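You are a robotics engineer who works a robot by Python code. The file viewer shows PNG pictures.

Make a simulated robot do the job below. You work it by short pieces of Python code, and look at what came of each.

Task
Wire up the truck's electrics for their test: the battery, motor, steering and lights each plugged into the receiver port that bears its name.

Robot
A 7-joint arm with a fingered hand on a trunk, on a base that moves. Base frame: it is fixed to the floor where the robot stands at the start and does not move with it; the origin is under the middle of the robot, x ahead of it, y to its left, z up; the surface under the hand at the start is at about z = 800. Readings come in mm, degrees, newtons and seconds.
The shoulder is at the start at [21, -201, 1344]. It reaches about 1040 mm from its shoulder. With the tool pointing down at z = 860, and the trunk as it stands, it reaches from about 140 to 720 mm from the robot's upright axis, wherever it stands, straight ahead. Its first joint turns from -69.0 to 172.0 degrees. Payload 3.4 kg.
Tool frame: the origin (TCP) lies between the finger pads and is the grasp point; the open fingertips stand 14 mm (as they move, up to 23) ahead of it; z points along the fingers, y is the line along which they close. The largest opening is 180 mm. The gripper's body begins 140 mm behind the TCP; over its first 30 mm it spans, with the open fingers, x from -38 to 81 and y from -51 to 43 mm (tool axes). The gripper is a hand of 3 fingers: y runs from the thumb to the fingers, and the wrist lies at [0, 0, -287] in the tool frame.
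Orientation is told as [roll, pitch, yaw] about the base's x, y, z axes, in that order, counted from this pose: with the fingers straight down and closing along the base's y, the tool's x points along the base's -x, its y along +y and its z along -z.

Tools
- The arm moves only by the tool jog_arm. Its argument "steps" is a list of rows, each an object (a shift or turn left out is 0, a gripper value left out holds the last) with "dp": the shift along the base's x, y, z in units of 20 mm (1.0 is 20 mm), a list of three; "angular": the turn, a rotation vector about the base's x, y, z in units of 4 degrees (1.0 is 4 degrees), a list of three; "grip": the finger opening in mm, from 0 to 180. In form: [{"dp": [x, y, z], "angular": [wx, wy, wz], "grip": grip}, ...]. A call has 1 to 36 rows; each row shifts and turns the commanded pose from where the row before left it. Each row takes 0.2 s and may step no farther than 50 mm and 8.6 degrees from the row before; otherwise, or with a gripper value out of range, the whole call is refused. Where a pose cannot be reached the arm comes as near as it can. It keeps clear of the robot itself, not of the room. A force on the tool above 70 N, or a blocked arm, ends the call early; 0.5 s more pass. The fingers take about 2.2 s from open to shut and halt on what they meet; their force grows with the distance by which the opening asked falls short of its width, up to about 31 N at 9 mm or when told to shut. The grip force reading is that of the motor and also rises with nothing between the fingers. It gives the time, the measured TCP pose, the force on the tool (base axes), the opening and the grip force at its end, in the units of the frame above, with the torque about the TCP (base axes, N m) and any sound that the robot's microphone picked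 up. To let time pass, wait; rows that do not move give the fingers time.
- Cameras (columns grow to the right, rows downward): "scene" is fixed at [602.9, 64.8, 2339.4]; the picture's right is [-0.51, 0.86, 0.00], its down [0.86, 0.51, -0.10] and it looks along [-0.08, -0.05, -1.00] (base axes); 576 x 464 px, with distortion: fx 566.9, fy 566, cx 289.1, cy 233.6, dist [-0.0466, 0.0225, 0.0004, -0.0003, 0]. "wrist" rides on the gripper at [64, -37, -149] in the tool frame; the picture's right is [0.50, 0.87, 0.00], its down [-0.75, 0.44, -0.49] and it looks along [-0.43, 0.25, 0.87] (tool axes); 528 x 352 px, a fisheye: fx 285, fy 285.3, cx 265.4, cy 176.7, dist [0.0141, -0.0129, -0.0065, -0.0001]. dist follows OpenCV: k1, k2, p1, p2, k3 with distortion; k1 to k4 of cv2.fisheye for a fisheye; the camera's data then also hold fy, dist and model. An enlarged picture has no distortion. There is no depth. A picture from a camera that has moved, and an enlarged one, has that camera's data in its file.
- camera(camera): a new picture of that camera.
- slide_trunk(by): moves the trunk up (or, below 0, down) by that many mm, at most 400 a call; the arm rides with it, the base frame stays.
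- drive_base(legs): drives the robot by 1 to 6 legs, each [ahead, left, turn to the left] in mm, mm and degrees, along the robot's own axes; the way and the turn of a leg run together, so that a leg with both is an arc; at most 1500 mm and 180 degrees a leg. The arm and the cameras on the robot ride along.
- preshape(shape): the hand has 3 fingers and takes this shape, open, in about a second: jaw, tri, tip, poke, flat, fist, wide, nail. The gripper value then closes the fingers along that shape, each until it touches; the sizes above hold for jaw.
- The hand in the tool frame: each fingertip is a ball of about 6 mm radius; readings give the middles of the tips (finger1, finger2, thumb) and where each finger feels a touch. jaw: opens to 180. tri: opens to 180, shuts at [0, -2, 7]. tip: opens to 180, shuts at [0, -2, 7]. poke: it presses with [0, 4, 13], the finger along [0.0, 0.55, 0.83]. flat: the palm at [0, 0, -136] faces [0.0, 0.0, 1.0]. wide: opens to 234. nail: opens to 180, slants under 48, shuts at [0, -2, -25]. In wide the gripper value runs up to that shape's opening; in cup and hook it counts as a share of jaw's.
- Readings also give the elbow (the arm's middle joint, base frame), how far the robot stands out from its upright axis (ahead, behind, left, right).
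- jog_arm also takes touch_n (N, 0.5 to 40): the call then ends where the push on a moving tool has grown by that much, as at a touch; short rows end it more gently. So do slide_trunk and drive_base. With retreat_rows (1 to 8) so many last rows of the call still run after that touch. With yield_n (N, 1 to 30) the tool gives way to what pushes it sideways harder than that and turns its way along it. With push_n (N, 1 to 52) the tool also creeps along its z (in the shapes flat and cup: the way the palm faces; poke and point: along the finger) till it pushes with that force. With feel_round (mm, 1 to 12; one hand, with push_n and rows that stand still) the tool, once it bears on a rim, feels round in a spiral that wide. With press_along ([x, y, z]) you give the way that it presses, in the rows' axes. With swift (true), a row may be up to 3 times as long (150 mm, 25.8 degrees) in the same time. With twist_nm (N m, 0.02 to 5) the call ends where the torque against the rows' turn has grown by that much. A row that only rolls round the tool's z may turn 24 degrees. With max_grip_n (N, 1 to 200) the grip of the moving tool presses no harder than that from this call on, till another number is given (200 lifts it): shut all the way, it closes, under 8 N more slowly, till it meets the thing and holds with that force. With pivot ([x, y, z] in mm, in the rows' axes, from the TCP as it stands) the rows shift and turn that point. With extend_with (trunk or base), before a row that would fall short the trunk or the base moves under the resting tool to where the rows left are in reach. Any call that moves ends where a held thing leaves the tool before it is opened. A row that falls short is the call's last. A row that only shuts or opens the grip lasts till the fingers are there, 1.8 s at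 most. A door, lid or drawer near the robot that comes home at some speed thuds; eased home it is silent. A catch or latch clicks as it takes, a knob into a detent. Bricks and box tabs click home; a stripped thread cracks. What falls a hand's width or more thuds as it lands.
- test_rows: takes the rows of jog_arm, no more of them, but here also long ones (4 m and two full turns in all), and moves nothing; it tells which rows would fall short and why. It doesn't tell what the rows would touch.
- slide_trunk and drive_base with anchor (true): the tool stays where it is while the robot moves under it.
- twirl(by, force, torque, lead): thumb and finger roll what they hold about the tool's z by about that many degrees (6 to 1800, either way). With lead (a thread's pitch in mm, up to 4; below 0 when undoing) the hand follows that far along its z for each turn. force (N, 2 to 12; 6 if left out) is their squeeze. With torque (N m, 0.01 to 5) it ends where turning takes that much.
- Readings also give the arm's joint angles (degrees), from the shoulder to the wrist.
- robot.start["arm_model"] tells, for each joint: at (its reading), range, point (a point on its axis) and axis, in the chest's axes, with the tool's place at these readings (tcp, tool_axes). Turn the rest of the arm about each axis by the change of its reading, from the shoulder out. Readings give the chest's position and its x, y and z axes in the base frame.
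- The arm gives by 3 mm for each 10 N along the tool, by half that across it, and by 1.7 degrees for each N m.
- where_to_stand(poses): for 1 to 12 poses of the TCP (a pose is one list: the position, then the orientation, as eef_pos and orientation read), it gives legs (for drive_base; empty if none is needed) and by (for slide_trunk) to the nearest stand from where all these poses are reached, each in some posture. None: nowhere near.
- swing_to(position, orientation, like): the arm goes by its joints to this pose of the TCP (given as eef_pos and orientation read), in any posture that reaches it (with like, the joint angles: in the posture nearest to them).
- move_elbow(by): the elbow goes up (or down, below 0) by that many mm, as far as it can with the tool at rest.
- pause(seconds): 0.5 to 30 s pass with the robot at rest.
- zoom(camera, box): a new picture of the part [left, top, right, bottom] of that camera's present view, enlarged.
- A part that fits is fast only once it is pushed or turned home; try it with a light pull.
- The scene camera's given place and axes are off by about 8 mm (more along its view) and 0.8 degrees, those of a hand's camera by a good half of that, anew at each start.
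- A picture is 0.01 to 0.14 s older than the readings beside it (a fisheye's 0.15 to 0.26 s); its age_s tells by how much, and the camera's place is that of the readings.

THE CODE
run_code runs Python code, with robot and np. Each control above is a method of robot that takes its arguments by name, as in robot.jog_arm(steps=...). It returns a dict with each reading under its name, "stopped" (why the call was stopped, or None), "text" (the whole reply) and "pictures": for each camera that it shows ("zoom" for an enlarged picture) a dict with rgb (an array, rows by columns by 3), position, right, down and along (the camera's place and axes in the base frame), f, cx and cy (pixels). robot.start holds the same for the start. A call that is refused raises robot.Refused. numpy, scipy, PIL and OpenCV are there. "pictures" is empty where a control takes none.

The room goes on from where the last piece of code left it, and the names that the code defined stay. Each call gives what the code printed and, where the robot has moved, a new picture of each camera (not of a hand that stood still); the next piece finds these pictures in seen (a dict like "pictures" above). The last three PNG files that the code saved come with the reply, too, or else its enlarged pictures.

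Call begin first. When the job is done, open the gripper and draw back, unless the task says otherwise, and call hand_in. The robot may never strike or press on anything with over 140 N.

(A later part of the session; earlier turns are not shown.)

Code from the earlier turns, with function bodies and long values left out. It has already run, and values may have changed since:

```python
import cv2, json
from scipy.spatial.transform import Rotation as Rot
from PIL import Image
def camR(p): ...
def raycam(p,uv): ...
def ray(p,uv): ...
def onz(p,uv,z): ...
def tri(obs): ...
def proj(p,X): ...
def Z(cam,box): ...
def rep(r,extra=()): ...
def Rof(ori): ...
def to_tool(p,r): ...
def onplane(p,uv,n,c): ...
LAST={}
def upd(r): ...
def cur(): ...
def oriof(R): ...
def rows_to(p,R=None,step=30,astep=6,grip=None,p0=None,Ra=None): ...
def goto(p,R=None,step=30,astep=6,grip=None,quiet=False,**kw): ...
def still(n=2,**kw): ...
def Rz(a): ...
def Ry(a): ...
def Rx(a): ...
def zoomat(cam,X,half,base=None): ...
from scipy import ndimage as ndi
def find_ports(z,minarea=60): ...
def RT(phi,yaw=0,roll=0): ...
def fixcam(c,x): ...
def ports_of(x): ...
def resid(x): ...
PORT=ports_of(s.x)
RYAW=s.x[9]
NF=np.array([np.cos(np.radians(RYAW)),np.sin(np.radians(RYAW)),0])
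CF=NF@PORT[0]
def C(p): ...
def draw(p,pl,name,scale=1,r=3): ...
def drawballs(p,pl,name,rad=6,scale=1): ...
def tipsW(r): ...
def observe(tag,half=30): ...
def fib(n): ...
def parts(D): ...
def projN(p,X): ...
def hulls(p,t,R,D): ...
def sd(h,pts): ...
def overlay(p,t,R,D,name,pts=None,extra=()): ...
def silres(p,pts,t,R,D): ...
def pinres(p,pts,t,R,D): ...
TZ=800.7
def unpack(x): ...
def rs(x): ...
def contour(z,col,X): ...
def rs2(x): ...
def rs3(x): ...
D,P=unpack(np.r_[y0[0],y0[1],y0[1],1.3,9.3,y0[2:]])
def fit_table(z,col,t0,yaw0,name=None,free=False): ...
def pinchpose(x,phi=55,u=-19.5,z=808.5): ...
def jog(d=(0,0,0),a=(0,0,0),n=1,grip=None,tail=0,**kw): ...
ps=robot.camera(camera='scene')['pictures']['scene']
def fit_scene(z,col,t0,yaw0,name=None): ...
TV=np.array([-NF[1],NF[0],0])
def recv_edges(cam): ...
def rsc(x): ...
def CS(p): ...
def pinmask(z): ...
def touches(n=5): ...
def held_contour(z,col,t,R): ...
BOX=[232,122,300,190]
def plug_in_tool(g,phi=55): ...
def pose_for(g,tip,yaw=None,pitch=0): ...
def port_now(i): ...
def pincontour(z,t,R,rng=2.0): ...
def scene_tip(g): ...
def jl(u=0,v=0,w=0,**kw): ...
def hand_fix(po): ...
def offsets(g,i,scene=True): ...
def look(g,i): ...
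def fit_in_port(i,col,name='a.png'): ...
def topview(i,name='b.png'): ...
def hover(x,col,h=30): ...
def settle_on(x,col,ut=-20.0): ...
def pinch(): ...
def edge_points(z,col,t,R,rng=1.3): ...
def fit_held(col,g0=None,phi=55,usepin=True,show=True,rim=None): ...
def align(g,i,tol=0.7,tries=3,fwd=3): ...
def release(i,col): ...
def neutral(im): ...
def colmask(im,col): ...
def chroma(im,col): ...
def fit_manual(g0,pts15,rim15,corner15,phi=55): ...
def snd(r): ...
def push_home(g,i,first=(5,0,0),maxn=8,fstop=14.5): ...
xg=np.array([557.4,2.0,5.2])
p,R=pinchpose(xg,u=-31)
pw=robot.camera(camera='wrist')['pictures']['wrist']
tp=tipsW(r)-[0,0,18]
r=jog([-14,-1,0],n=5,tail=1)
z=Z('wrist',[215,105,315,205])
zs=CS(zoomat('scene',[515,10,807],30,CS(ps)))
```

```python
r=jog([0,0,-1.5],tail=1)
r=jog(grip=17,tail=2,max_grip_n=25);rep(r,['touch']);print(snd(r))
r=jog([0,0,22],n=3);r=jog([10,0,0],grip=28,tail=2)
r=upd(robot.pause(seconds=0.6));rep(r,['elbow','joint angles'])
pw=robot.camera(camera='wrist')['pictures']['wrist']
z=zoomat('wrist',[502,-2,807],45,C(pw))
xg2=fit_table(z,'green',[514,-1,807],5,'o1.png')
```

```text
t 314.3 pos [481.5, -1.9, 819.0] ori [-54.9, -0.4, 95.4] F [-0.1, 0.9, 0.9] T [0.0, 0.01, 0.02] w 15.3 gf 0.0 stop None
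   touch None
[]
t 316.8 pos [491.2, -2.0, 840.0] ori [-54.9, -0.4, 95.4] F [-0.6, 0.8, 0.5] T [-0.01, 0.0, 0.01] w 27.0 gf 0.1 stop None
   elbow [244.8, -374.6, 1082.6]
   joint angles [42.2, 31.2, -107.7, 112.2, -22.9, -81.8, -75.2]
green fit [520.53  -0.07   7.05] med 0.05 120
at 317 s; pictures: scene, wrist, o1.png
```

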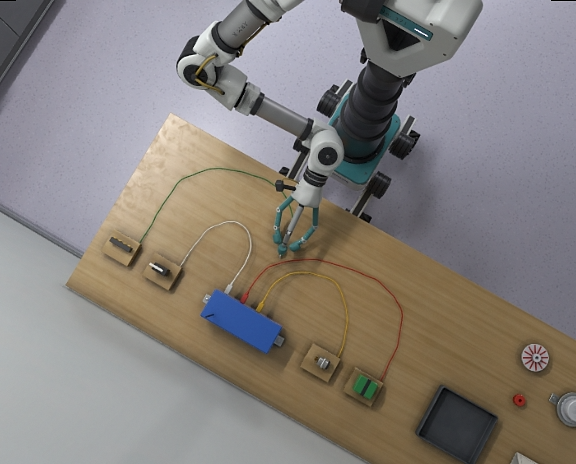

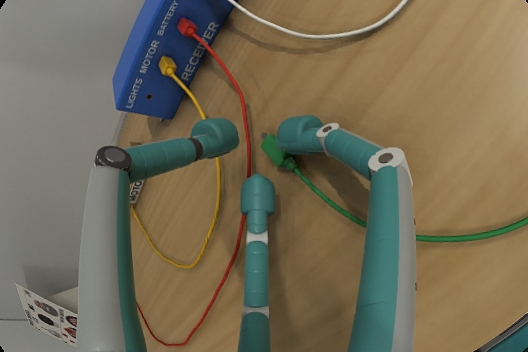

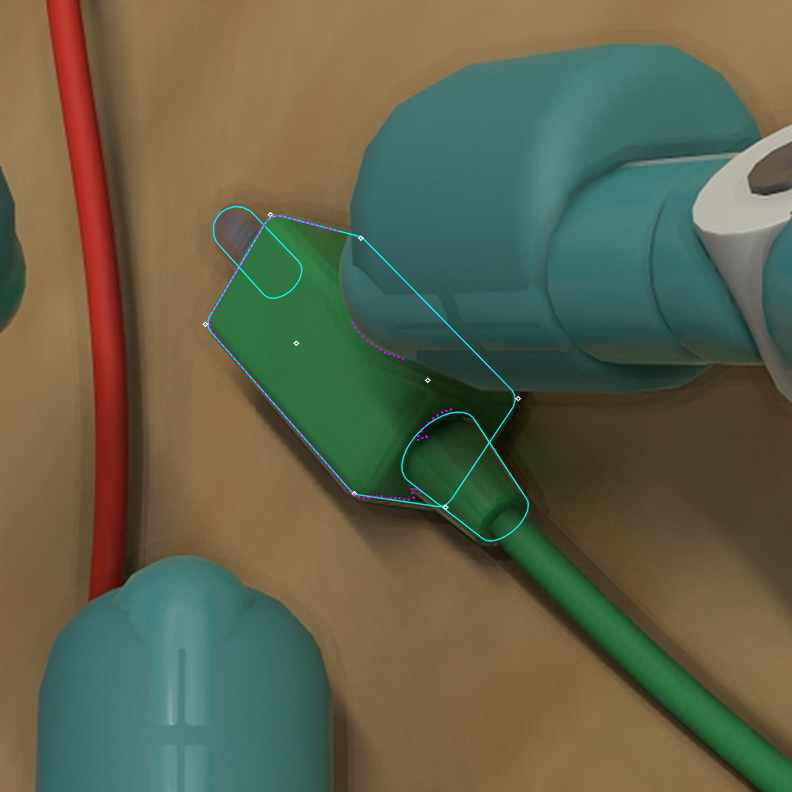

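```python
def settle_on(x,col,ut=-19.8):
    p,R=pinchpose(x,u=ut)
    r=goto(p+[0,0,18],R,step=6,quiet=True)
    r=goto(p+[0,0,10],R,step=6,quiet=True)
    r=jog([0,0,-14],n=14,touch_n=2.0);rep(r,['touch'])
    for k in range(3):
        r=upd(robot.pause(seconds=0.6))
        pw=robot.camera(camera='wrist')['pictures']['wrist']
        z=zoomat('wrist',np.r_[x[:2],807]-[12,0,0],50,C(pw))
        pt,Rt=cur()
        dz=(pt+Rt@[0,10,7.2])[2]-(TZ+6.7)
        zz=dict(z);zz['position']=z['position']-[0,0,dz]
        x=fit_table(zz,col,[*x[:2],807],x[2],'o1.png')
        e=(pt+Rt@[0,7.2,7]-np.r_[x[:2],807])@Rz(x[2]);print('dz',round(dz,2),'pinch point in plug frame',e)
        if abs(e[0]-ut)<1.3 and abs(e[1])<1.8 or k==2: break
        r=jog([0,0,2.5]);r=jog(0.7*Rz(x[2])@[ut-e[0],-e[1],0],tail=1);r=jog([0,0,-7],n=8,touch_n=2.0)
    return x
xg3=settle_on(xg2,'green')
r=pinch()
z=Z('wrist',BOX);Image.fromarray(z['rgb']).save('a.png')
```

```text
t 321.3 pos [498.5, -2.6, 818.7] ori [-55.0, 0.0, 96.6] F [0.2, 0.1, 2.0] T [-0.02, 0.03, 0.0] w 27.0 gf 0.1 stop stopped in row 12: the force on the tool changed by as much as was asked; the commanded pose now lies on the row's line, as far along as the tool got
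   touch [[24.8, 18.2, 7.9], [-20.2, 14.9, 10.5], None]
green fit [522.35   3.07   6.3 ] med 0.06 185
dz -0.92 pinch point in plug frame [-22.54  -3.13   1.89]
green fit [520.71   1.77   6.47] med 0.09 206
dz -0.72 pinch point in plug frame [-18.56  -0.2    2.09]
t 328.7 pos [499.3, -1.6, 818.1] ori [-55.0, 0.0, 96.6] F [-0.3, -0.8, 0.9] T [0.02, 0.01, -0.03] w 20.1 gf 0.1 stop stopped in row 5: the force on the tool changed by as much as was asked; the commanded pose now lies on the row's line, as far along as the tool got
   touch [[21.3, 16.5, 7.7], [-21.1, 16.1, 8.4], None]
t 332.4 pos [500.1, -0.4, 818.9] ori [-55.0, 0.0, 96.6] F [0.1, 0.4, 0.1] T [-0.03, 0.01, -0.01] w 10.7 gf 10.1 stop None
   touch [[7.3, 4.3, 6.7], [-6.2, 3.3, 6.9], [-0.8, -0.9, 7.1]]
   fingertips [[10.7, 3.4, 5.4], [-9.9, 3.9, 6.4], [0.3, -4.7, 5.2]]
   mean force [-0.08, -0.11, 0.19]
at 332 s; pictures: scene, wrist, o1.png, a.png
```

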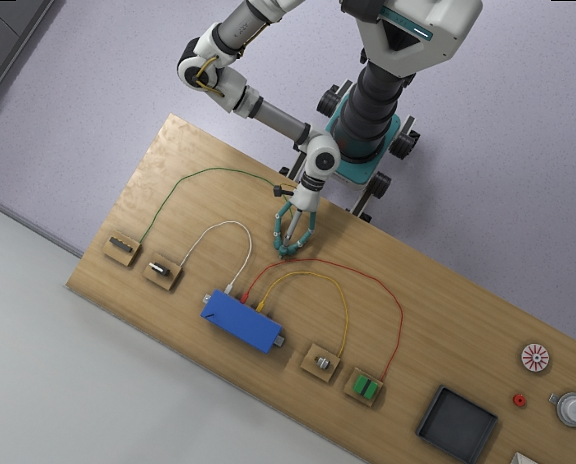

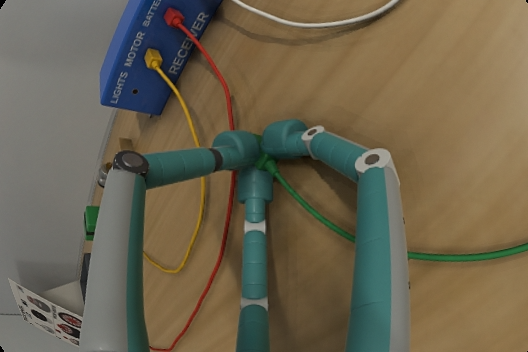

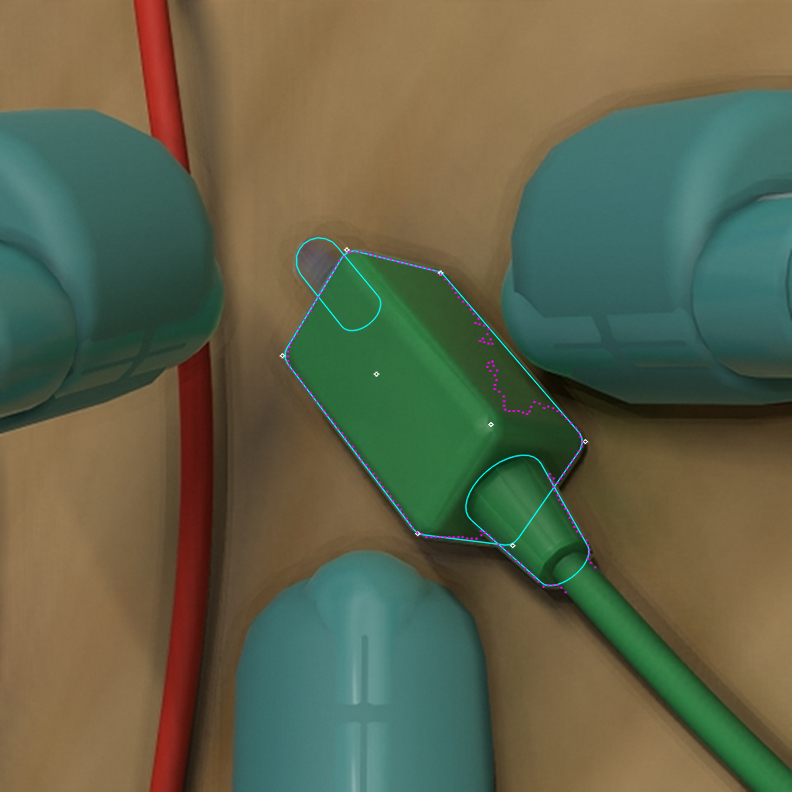

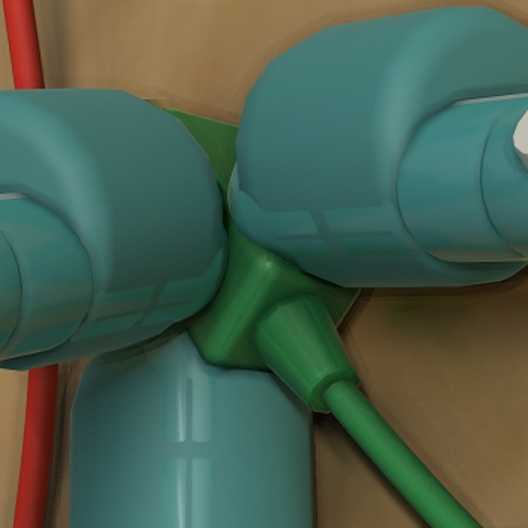

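```python
r=jog([0,0,8],n=2);r=jog([0,0,26],n=4,tail=1)
r=jog(grip=4.5,tail=3);rep(r,['touch','fingertips'])
gg=np.array([0,-2,24.5,-2,7,0.])
p,R,a=pose_for(gg,PORT[3]-NF*10);print(p,a)
r=goto([515,30,880],R,step=8,astep=2)
r=goto([560,p[1],880],R,step=8)
r=goto([610,p[1],870],R,step=8)
r=upd(robot.pause(seconds=0.6));rep(r,['mean force','touch'])
zs=Z('scene',[110,150,330,327]);Image.fromarray(zs['rgb']).save('b.png')
```

```text
t 336.3 pos [499.7, -1.1, 851.8] ori [-55.0, 0.0, 96.6] F [0.0, 0.7, -0.5] T [-0.01, 0.0, -0.01] w 10.6 gf 21.0 stop None
   touch [[7.1, 2.6, 5.9], [-6.6, 3.0, 5.2], [0.2, -0.5, 5.6]]
   fingertips [[10.8, 3.1, 5.6], [-9.1, 3.9, 6.0], [0.1, -2.8, 3.7]]
[640.45  75.83 853.72] [62.    1.69]
t 338.2 pos [516.2, 30.9, 880.4] ori [-61.7, -0.1, 91.9] F [-0.1, 0.7, 0.5] T [0.0, 0.01, 0.01] w 9.1 gf 15.4 stop None
t 340.5 pos [560.2, 74.7, 879.5] ori [-62.5, 0.1, 92.0] F [-0.9, -0.7, 0.1] T [0.01, 0.02, 0.02] w 8.6 gf 14.2 stop None
t 342.4 pos [609.8, 76.3, 870.1] ori [-61.7, 0.3, 91.3] F [0.0, -0.5, 0.0] T [0.02, 0.02, 0.01] w 8.6 gf 14.3 stop None
t 343.0 pos [609.9, 76.4, 870.2] ori [-61.6, 0.2, 91.4] F [-0.5, 0.4, 0.0] T [0.02, -0.01, 0.0] w 8.6 gf 14.3 stop None
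   mean force [-0.2, 0.17, -0.1]
   touch [[7.0, 4.3, 7.4], [-6.0, 5.9, 7.3], [0.2, 0.2, 6.6]]
at 343 s; pictures: scene, wrist, b.png
```

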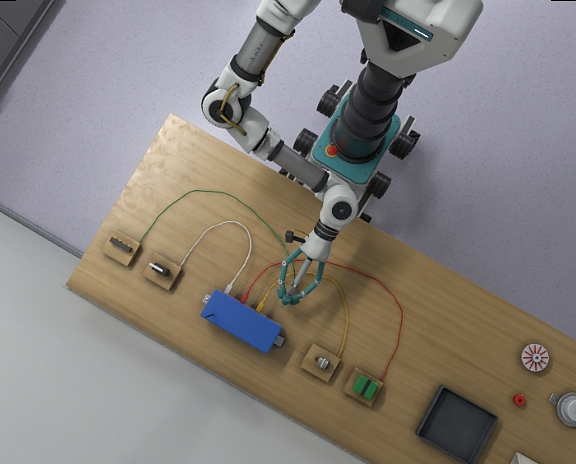

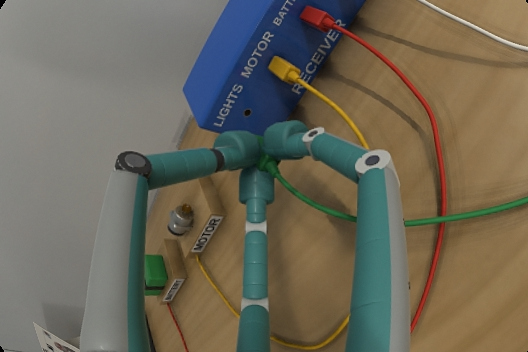

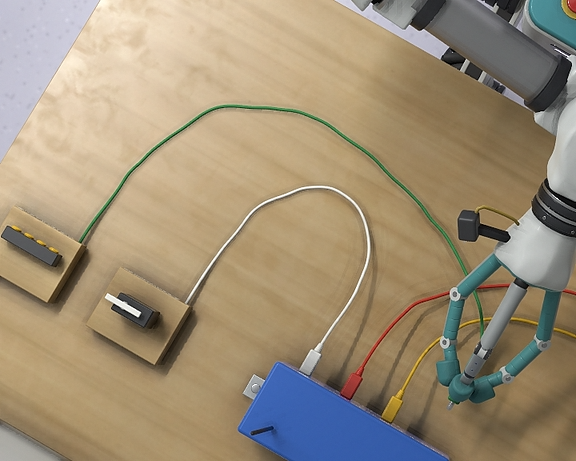

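```python
r=goto(p,R,step=6)
r=upd(robot.pause(seconds=2.0))
gg2,t,Rp=fit_held('green',gg)
z=LAST['hz'][0];im=cv2.resize(z['rgb'],None,fx=1.5,fy=1.5,interpolation=cv2.INTER_CUBIC)
Image.fromarray(np.clip(im.astype(float)*1.5,0,255).astype(np.uint8)).save('a.png')
print((t+Rp@[10,0,0]-PORT[3])@Rz(RYAW))
```

```text
t 344.7 pos [640.6, 76.8, 854.4] ori [-61.9, 0.0, 91.9] F [0.1, -0.5, -0.6] T [-0.02, -0.01, 0.0] w 8.6 gf 14.4 stop None
in hand [ 0.35 -1.27 23.98 -3.34  8.19 -1.39  0.55  0.55] n 147 tip [672.55  77.26 844.  ] +- [0.49 0.24 0.55] axis yaw/pitch 0.5 -1.3 gf 14.1
touch in plug frame [[-18.0, -7.7, 3.3], [-18.2, 6.1, 2.0], [-15.8, -0.3, 6.4]]
[-10.44   0.48   0.02]
at 348 s; pictures: scene, wrist, hw.png, hs.png, a.png
```

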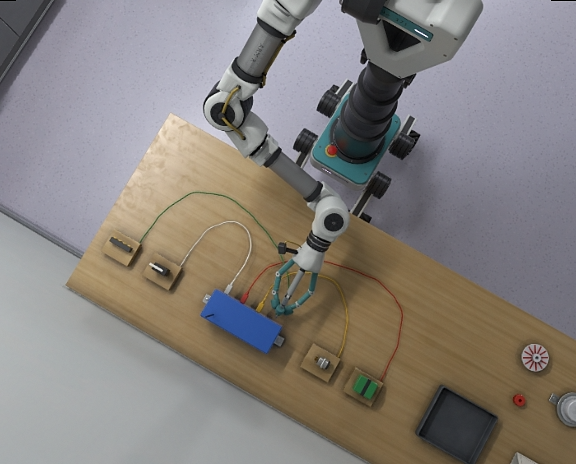

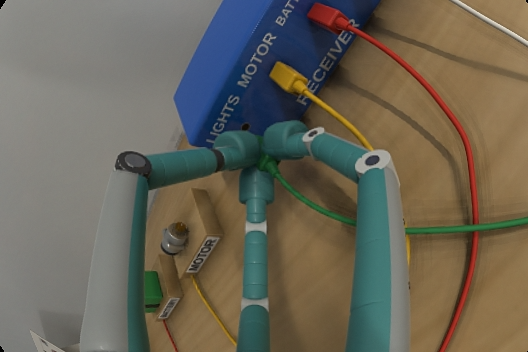

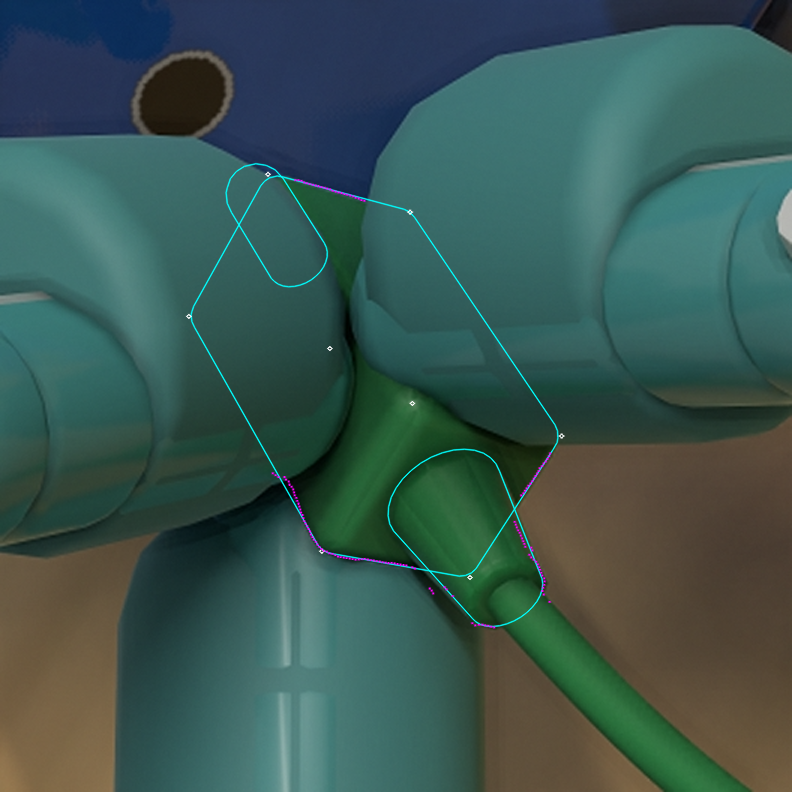

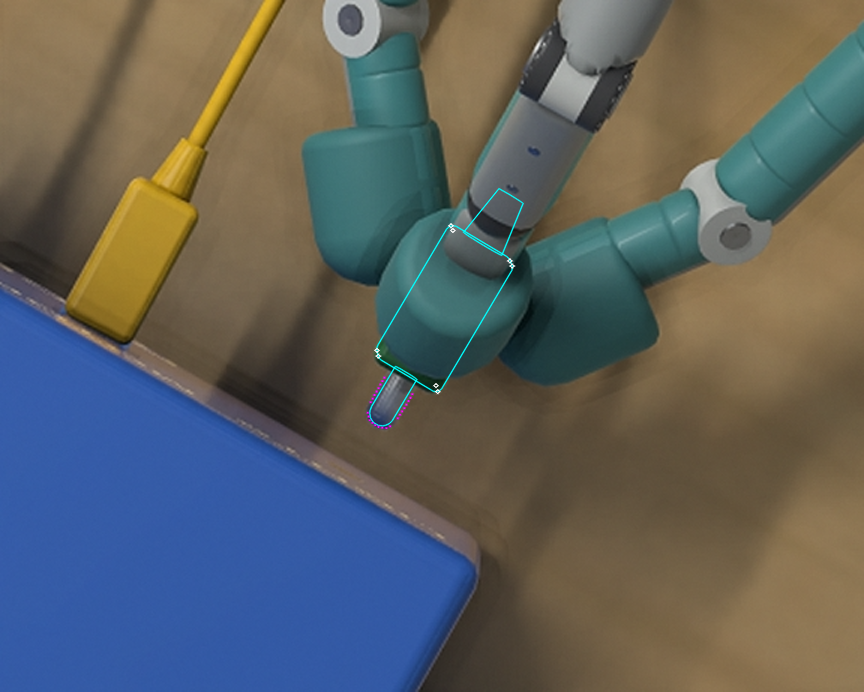

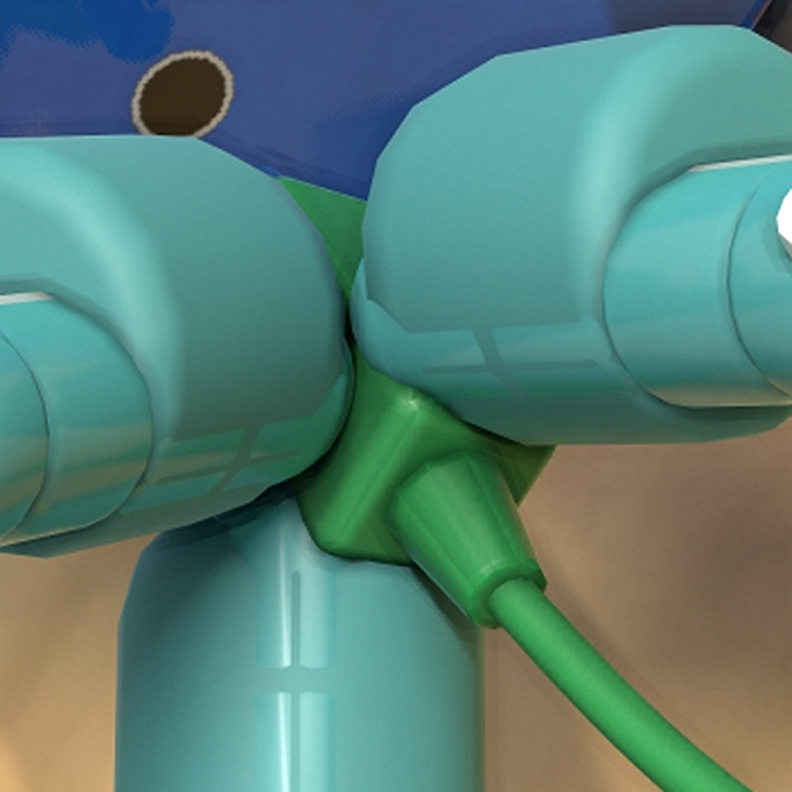

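```python
z=LAST['hz'][0];uv=(np.array([183.0,96.8])+.5)/1.5-.5
po={3:(onplane(z,uv,NF,CF)-PORT[3],z,uv)};print(po[3][0])
dx=hand_fix(po);pt,Rt=cur();tp,Rp=plug_in_tool(gg2)
ow=(pt+dx[:3]+Rot.from_rotvec(dx[3:],degrees=True).as_matrix()@Rt@(tp+Rp@[10,0,0])-PORT[3])@Rz(RYAW);print(dx,ow)
tw,ts=scene_tip(gg2);os_=(ts-PORT[3])@Rz(RYAW);print(os_)
lat=(ow[1]+os_[1])/2
r=jl(5,-lat*0.8,-ow[2]*0.8,n=3,tail=1);r=upd(robot.pause(seconds=0.5));rep(r)
tw,ts=scene_tip(gg2);print((tw-PORT[3])@Rz(RYAW),(ts-PORT[3])@Rz(RYAW))
p_before=cur()[0]
r=jl(13,n=17,touch_n=4);rep(r)
r=upd(robot.pause(seconds=0.5));rep(r,['mean force'])
print('went',(np.array(r['eef_pos'])-p_before)@Rz(RYAW))
def look2(g,i):
    pt,Rt=cur();tp,Rp=plug_in_tool(g);print('tip by readings',(pt+Rt@(tp+Rp@[10,0,0])-PORT[i])@Rz(RYAW))
    Image.fromarray(Z('wrist',BOX)['rgb']).save('a.png');topview(i)
look2(gg2,3)
```

```text
[-0.02  0.67  0.61]
[-0.06 -0.68 -0.53 -0.    0.01 -0.02] [-10.53  -0.21  -0.52]
[-9.52  1.16  0.02]
t 349.9 pos [645.8, 76.8, 852.4] ori [-61.9, -0.1, 91.9] F [0.3, 1.4, -1.1] T [0.0, -0.02, 0.01] w 8.6 gf 13.7 stop None
[-5.45  0.35 -1.99] [-4.37  0.69 -1.99]
t 353.2 pos [653.9, 76.3, 853.7] ori [-61.9, 0.0, 91.7] F [-2.5, -0.2, 0.5] T [-0.02, -0.02, -0.03] w 8.8 gf 15.2 stop stopped in row 14: the force on the tool changed by as much as was asked; the commanded pose now lies on the row's line, as far along as the tool got
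t 353.7 pos [653.9, 76.3, 853.6] ori [-61.9, 0.0, 91.7] F [-2.3, 0.1, 1.1] T [0.01, 0.04, -0.05] w 8.8 gf 14.5 stop None
   mean force [-1.75, -0.75, 0.56]
went [ 8.08 -0.74  1.2 ]
tip by readings [ 2.63 -0.52 -0.78]
at 354 s; pictures: scene, wrist, hs.png, a.png, b.png
```

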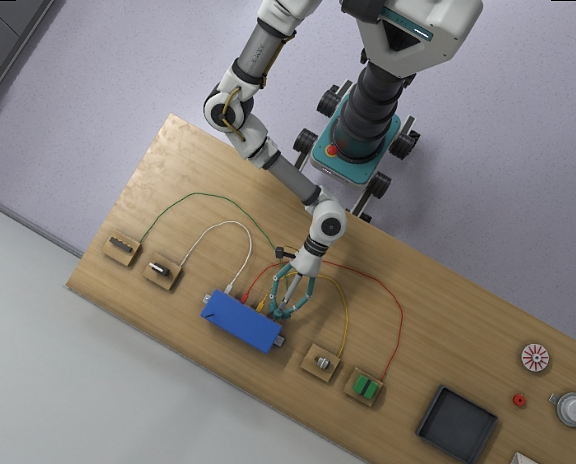

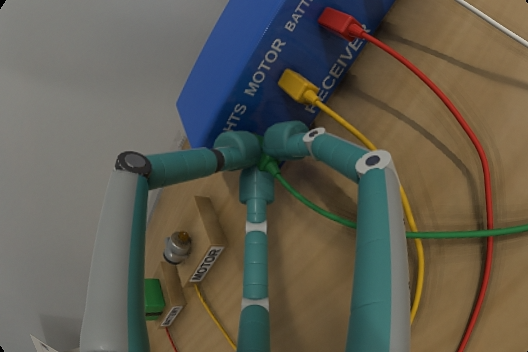

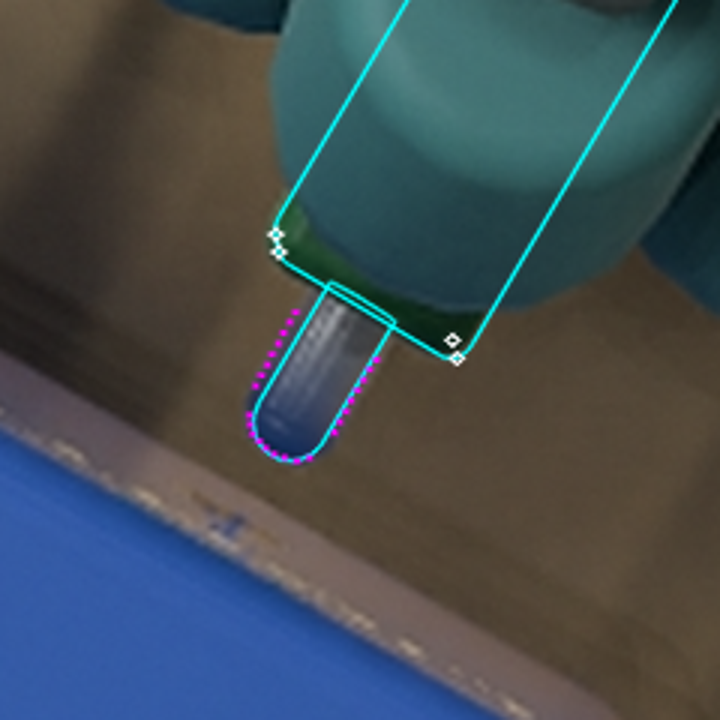

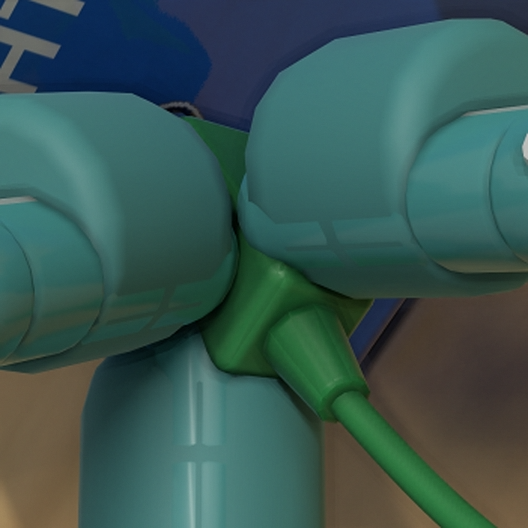

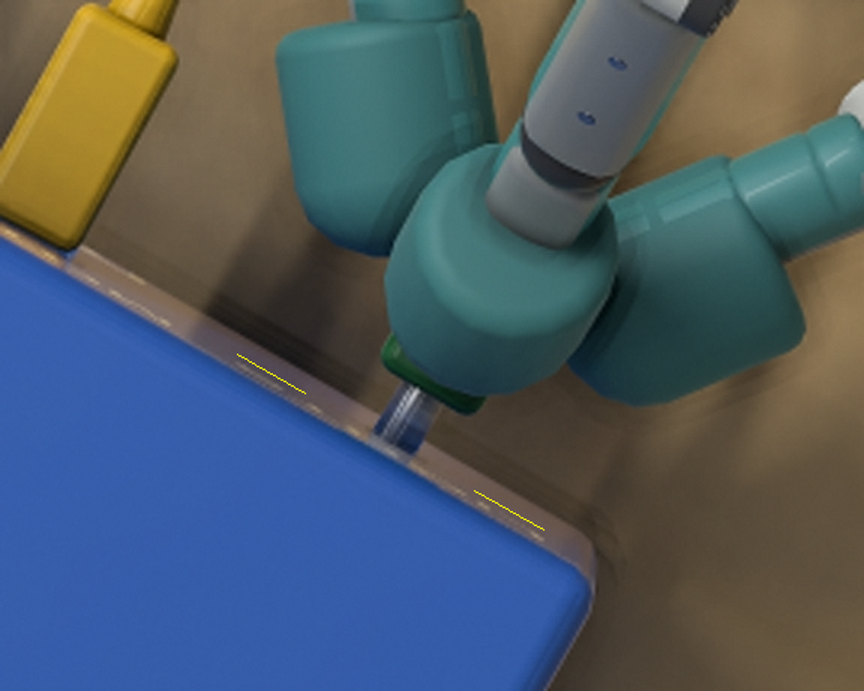

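```python
look=lambda g,i: look2(g,i)
push_home(gg2,3,first=(5,0,0.4))
```

```text
[]
t 356.2 pos [655.4, 76.6, 854.0] ori [-62.2, -0.3, 91.9] F [-7.2, -0.6, 1.4] T [-0.01, 0.04, -0.02] w 9.5 gf 16.8 stop None
   mean force [-7.25, -1.33, 1.11]
[] [657.7, 76.5, 854.6] [-8.34, -0.81, 1.04] 9.4 17.4 None [[7.1, 4.9, 5.7], [-6.0, 4.9, 5.7], [0.0, 1.3, 6.3]]
[] [656.7, 75.3, 855.6] [-9.32, -0.73, 1.27] 9.3 16.8 None [[7.3, 5.1, 5.6], [-5.5, 4.5, 5.9], [-0.1, 1.0, 7.3]]
['heard: snap'] [660.9, 77.6, 855.9] [-7.81, -0.54, 0.75] 9.3 17.2 None [[6.8, 5.3, 5.5], [-6.0, 4.0, 5.4], [0.2, 1.0, 7.7]]
[] [660.6, 76.9, 855.7] [-8.09, -0.83, 0.94] 9.3 17.1 None [[6.8, 4.9, 5.9], [-6.2, 5.1, 5.9], [0.4, 0.9, 6.5]]
[] [660.9, 76.9, 855.9] [-10.34, -1.18, 0.13] 9.3 17.8 None [[7.8, 4.6, 6.1], [-5.7, 5.2, 6.5], [0.1, 0.3, 6.7]]
[] [662.3, 75.8, 855.6] [-12.58, -1.29, 0.49] 9.9 18.3 None [[6.8, 6.2, 5.3], [-5.5, 6.4, 6.0], [-0.1, 2.5, 5.9]]
[] [662.5, 75.9, 855.4] [-15.51, -2.53, 1.88] 10.0 18.2 None [[7.0, 6.3, 5.4], [-6.5, 6.1, 5.8], [-0.1, 1.5, 5.5]]
tip by readings [11.22 -0.95  1.01]
at 367 s; pictures: scene, wrist, a.png, b.png
```

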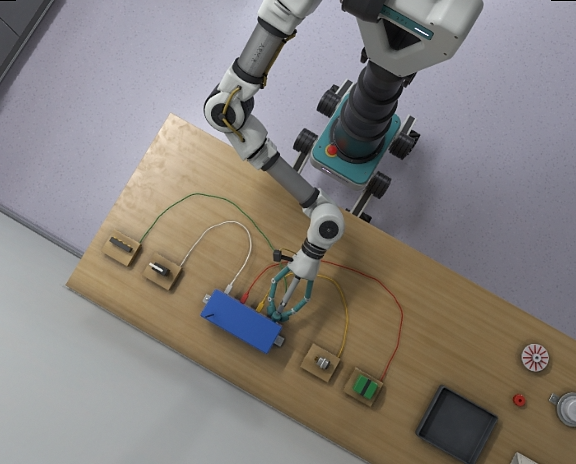

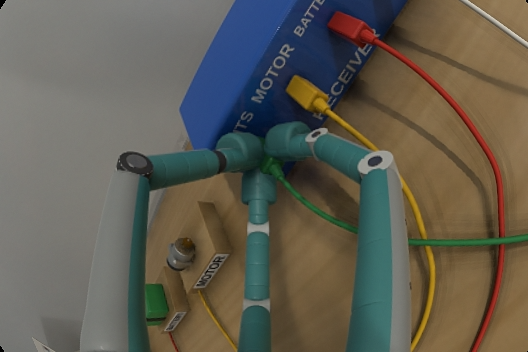

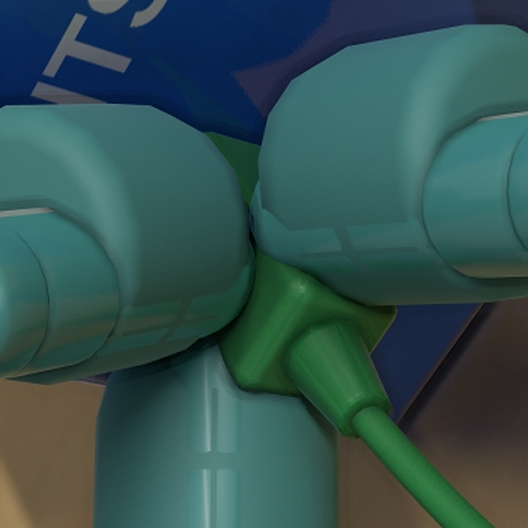

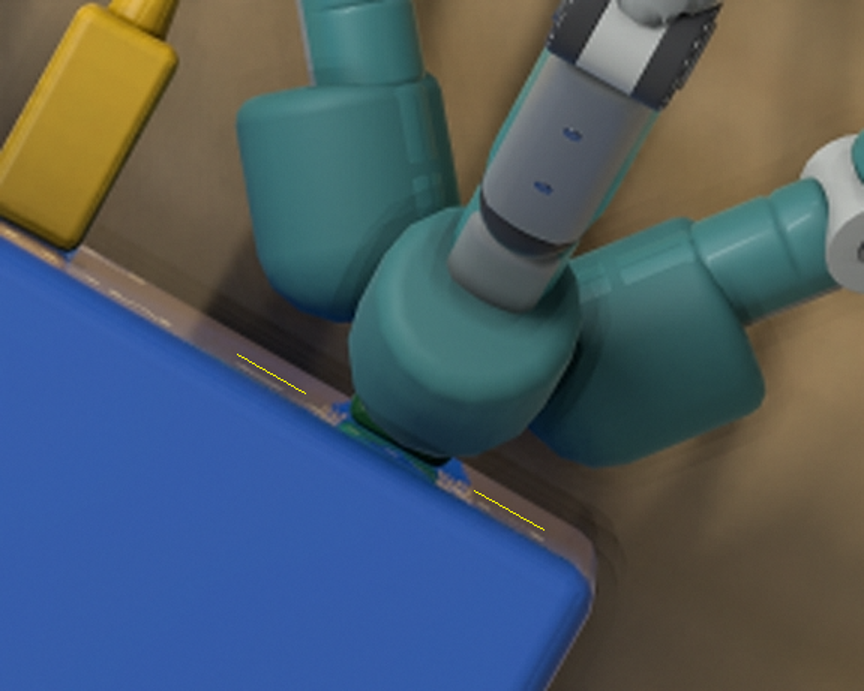

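```python
r=still(3)
for k in range(6):
    fx=r['mean force'][0]
    if fx>-2.5: break
    r=jl(-min(3.5,-fx*0.33),tail=3)
rep(r,['mean force'])
r=jog(grip=25,tail=2);rep(r,['touch','mean force']);print(snd(r))
r=jl(-4,0,2);r=jl(-8,0,28,n=3);print(snd(r));r=jl(-30,0,30,n=3,tail=1);rep(r)
r=goto([560,20,930],RT(58),grip=140);print(snd(r))
r=upd(robot.pause(seconds=3))
pw=robot.camera(camera='wrist')['pictures']['wrist']
z=zoomat('wrist',[675,5,850],85,C(pw));Image.fromarray(np.rot90(z['rgb'],-1).copy()).resize((900,900),Image.BICUBIC).save('a.png')
r=goto([490,-20,1000],RT(50),grip=140)
r=upd(robot.pause(seconds=1))
c=proj(CS(ps),PORT.mean(0)-NF*12);zs=Z('scene',np.r_[c-[46,37],c+[46,37]]);Image.fromarray(zs['rgb']).resize((1152,922),Image.BICUBIC).save('b.png')
```

```text
t 371.5 pos [661.2, 76.2, 855.6] ori [-62.2, -0.3, 92.1] F [-0.1, 1.8, -2.4] T [0.02, -0.02, 0.07] w 9.8 gf 17.4 stop None
   mean force [-0.67, 2.87, -2.07]
t 373.1 pos [661.9, 74.6, 856.2] ori [-62.2, -0.3, 91.9] F [1.0, -0.5, 0.3] T [-0.01, 0.0, 0.0] w 24.6 gf 0.0 stop None
   touch None
   mean force [-0.47, 0.97, -0.25]
[]
[]
t 376.0 pos [618.2, 73.3, 916.4] ori [-62.2, -0.3, 91.8] F [0.3, 0.0, 0.9] T [0.0, 0.01, 0.0] w 24.6 gf 0.0 stop None
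t 377.3 pos [559.7, 20.3, 929.0] ori [-58.1, 0.2, 90.2] F [0.3, -0.5, 0.0] T [0.03, 0.02, -0.02] w 134.2 gf 0.2 stop None
[]
t 382.2 pos [490.4, -20.9, 1001.6] ori [-49.6, -0.2, 89.9] F [-0.5, -0.6, 0.0] T [-0.02, 0.0, -0.04] w 141.3 gf 0.1 stop None
at 383 s; pictures: scene, wrist, a.png, b.png
```

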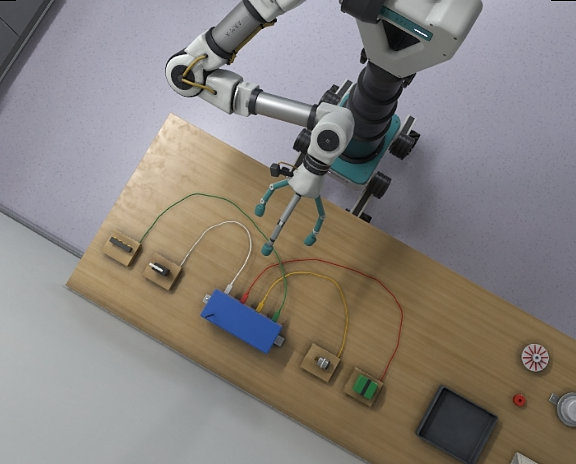

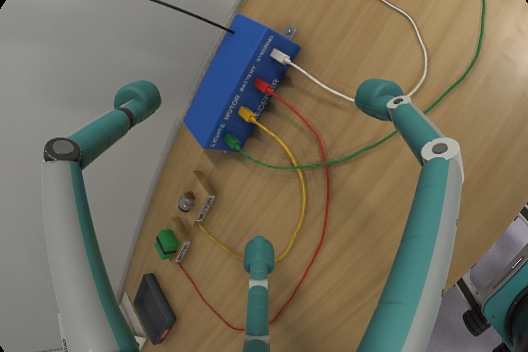

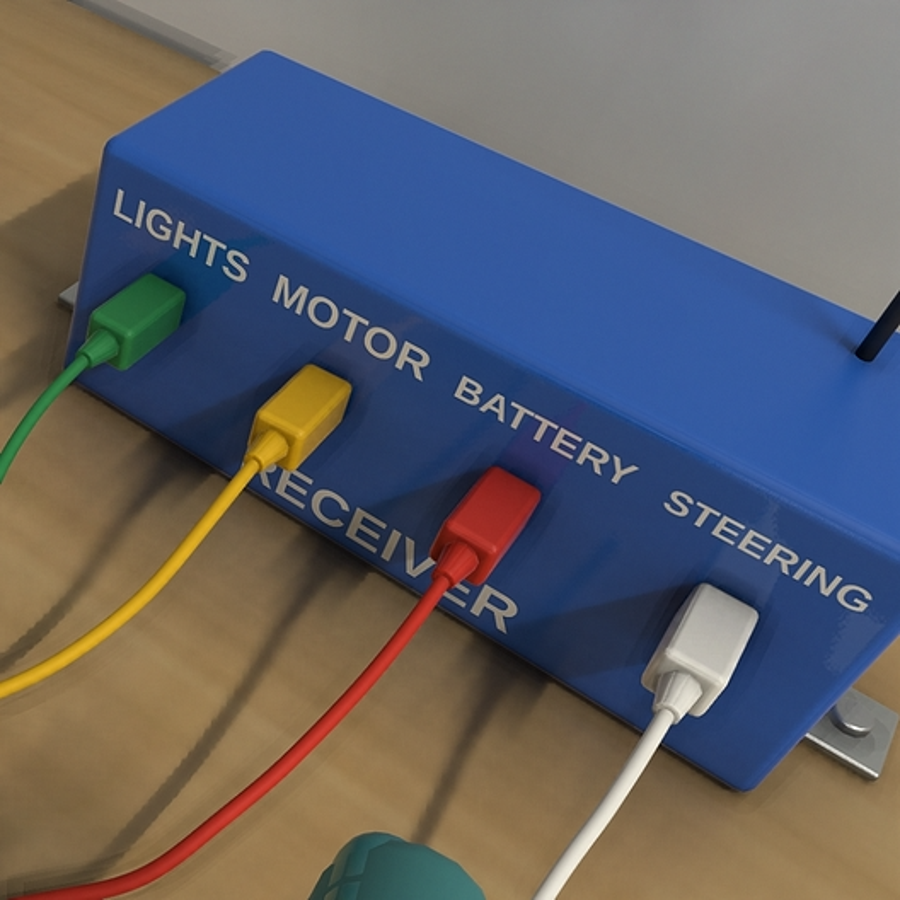

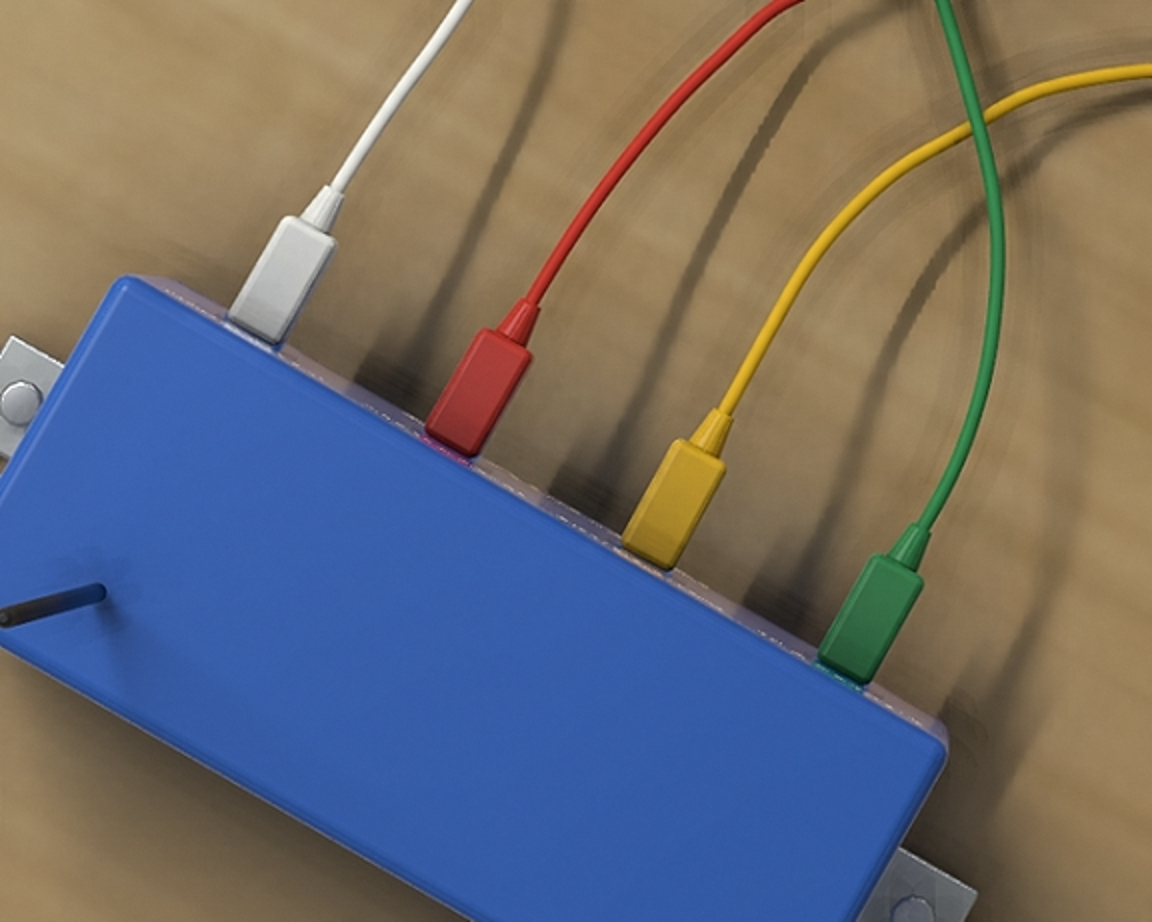

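```python
r=jog(grip=180,tail=1);r=upd(robot.pause(seconds=5));rep(r,['touch','mean force']);print(snd(r))
for i,col in enumerate(['white','red','yellow','green']):
    c=proj(CS(ps),PORT[i]-NF*14);z=CS(Z('scene',np.r_[c-14,c+14]))
    ch=chroma(z['rgb'],col);us=np.arange(-31,-19,0.05);ends=[]
    for v in(-4.9,-4.5,4.5,4.9):
        P=projN(z,np.array([PORT[i]+NF*u+TV*v+[0,0,5.5] for u in us]))
        g=np.gradient(ndi.gaussian_filter1d(ndi.map_coordinates(ch,[P[:,1],P[:,0]],order=1),5));ends.append(us[np.argmax(g)])
    print(col,'rear face at',np.round(ends,1),round(float(np.mean(ends)),2))
a=robot.start['pictures']['scene']['rgb'];b=robot.camera(camera='scene')['pictures']['scene']['rgb']
Image.fromarray(np.hstack([a,b])).save('cmp.png')
```

```text
t 389.4 pos [490.4, -20.5, 1001.5] ori [-49.6, -0.2, 89.9] F [-0.2, 0.1, 0.3] T [-0.01, -0.01, -0.01] w 178.7 gf 0.0 stop None
   touch None
   mean force [0.04, -0.06, -0.07]
[]
white rear face at [-26.3 -26.4 -26.6 -26.6] -26.52
red rear face at [-26.2 -26.3 -26.4 -26.4] -26.35
yellow rear face at [-26.3 -26.4 -26.5 -26.4] -26.44
green rear face at [-26.3 -26.3 -26.4 -26.3] -26.36
at 389 s; pictures: scene, wrist, cmp.png
```

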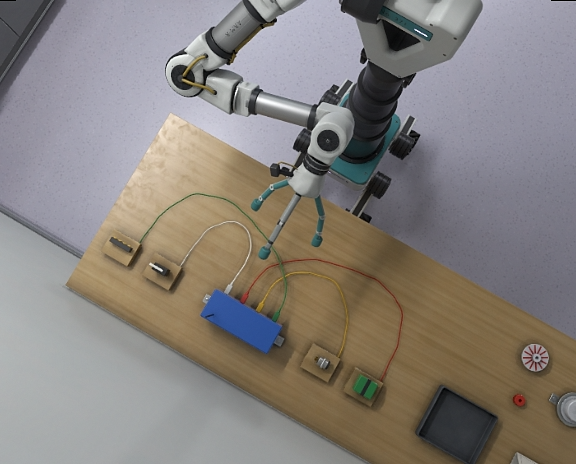

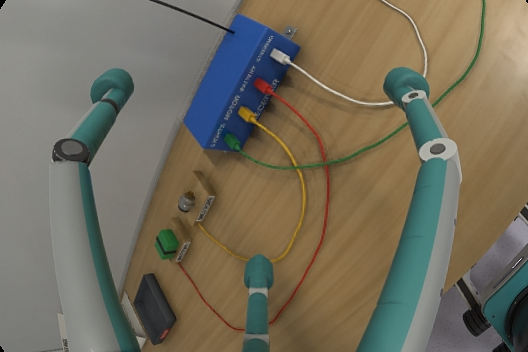

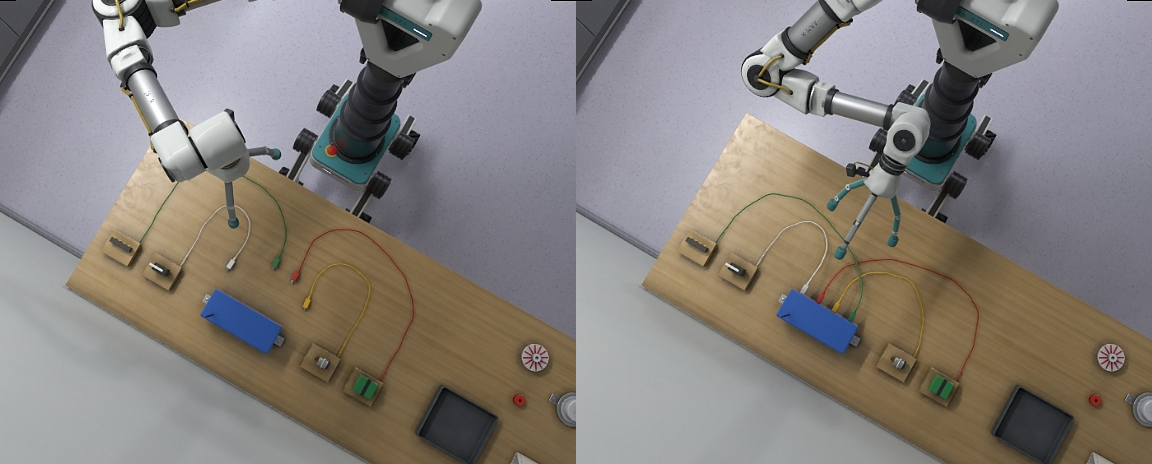

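Request:
hand_in()

```text
Handed in.
```

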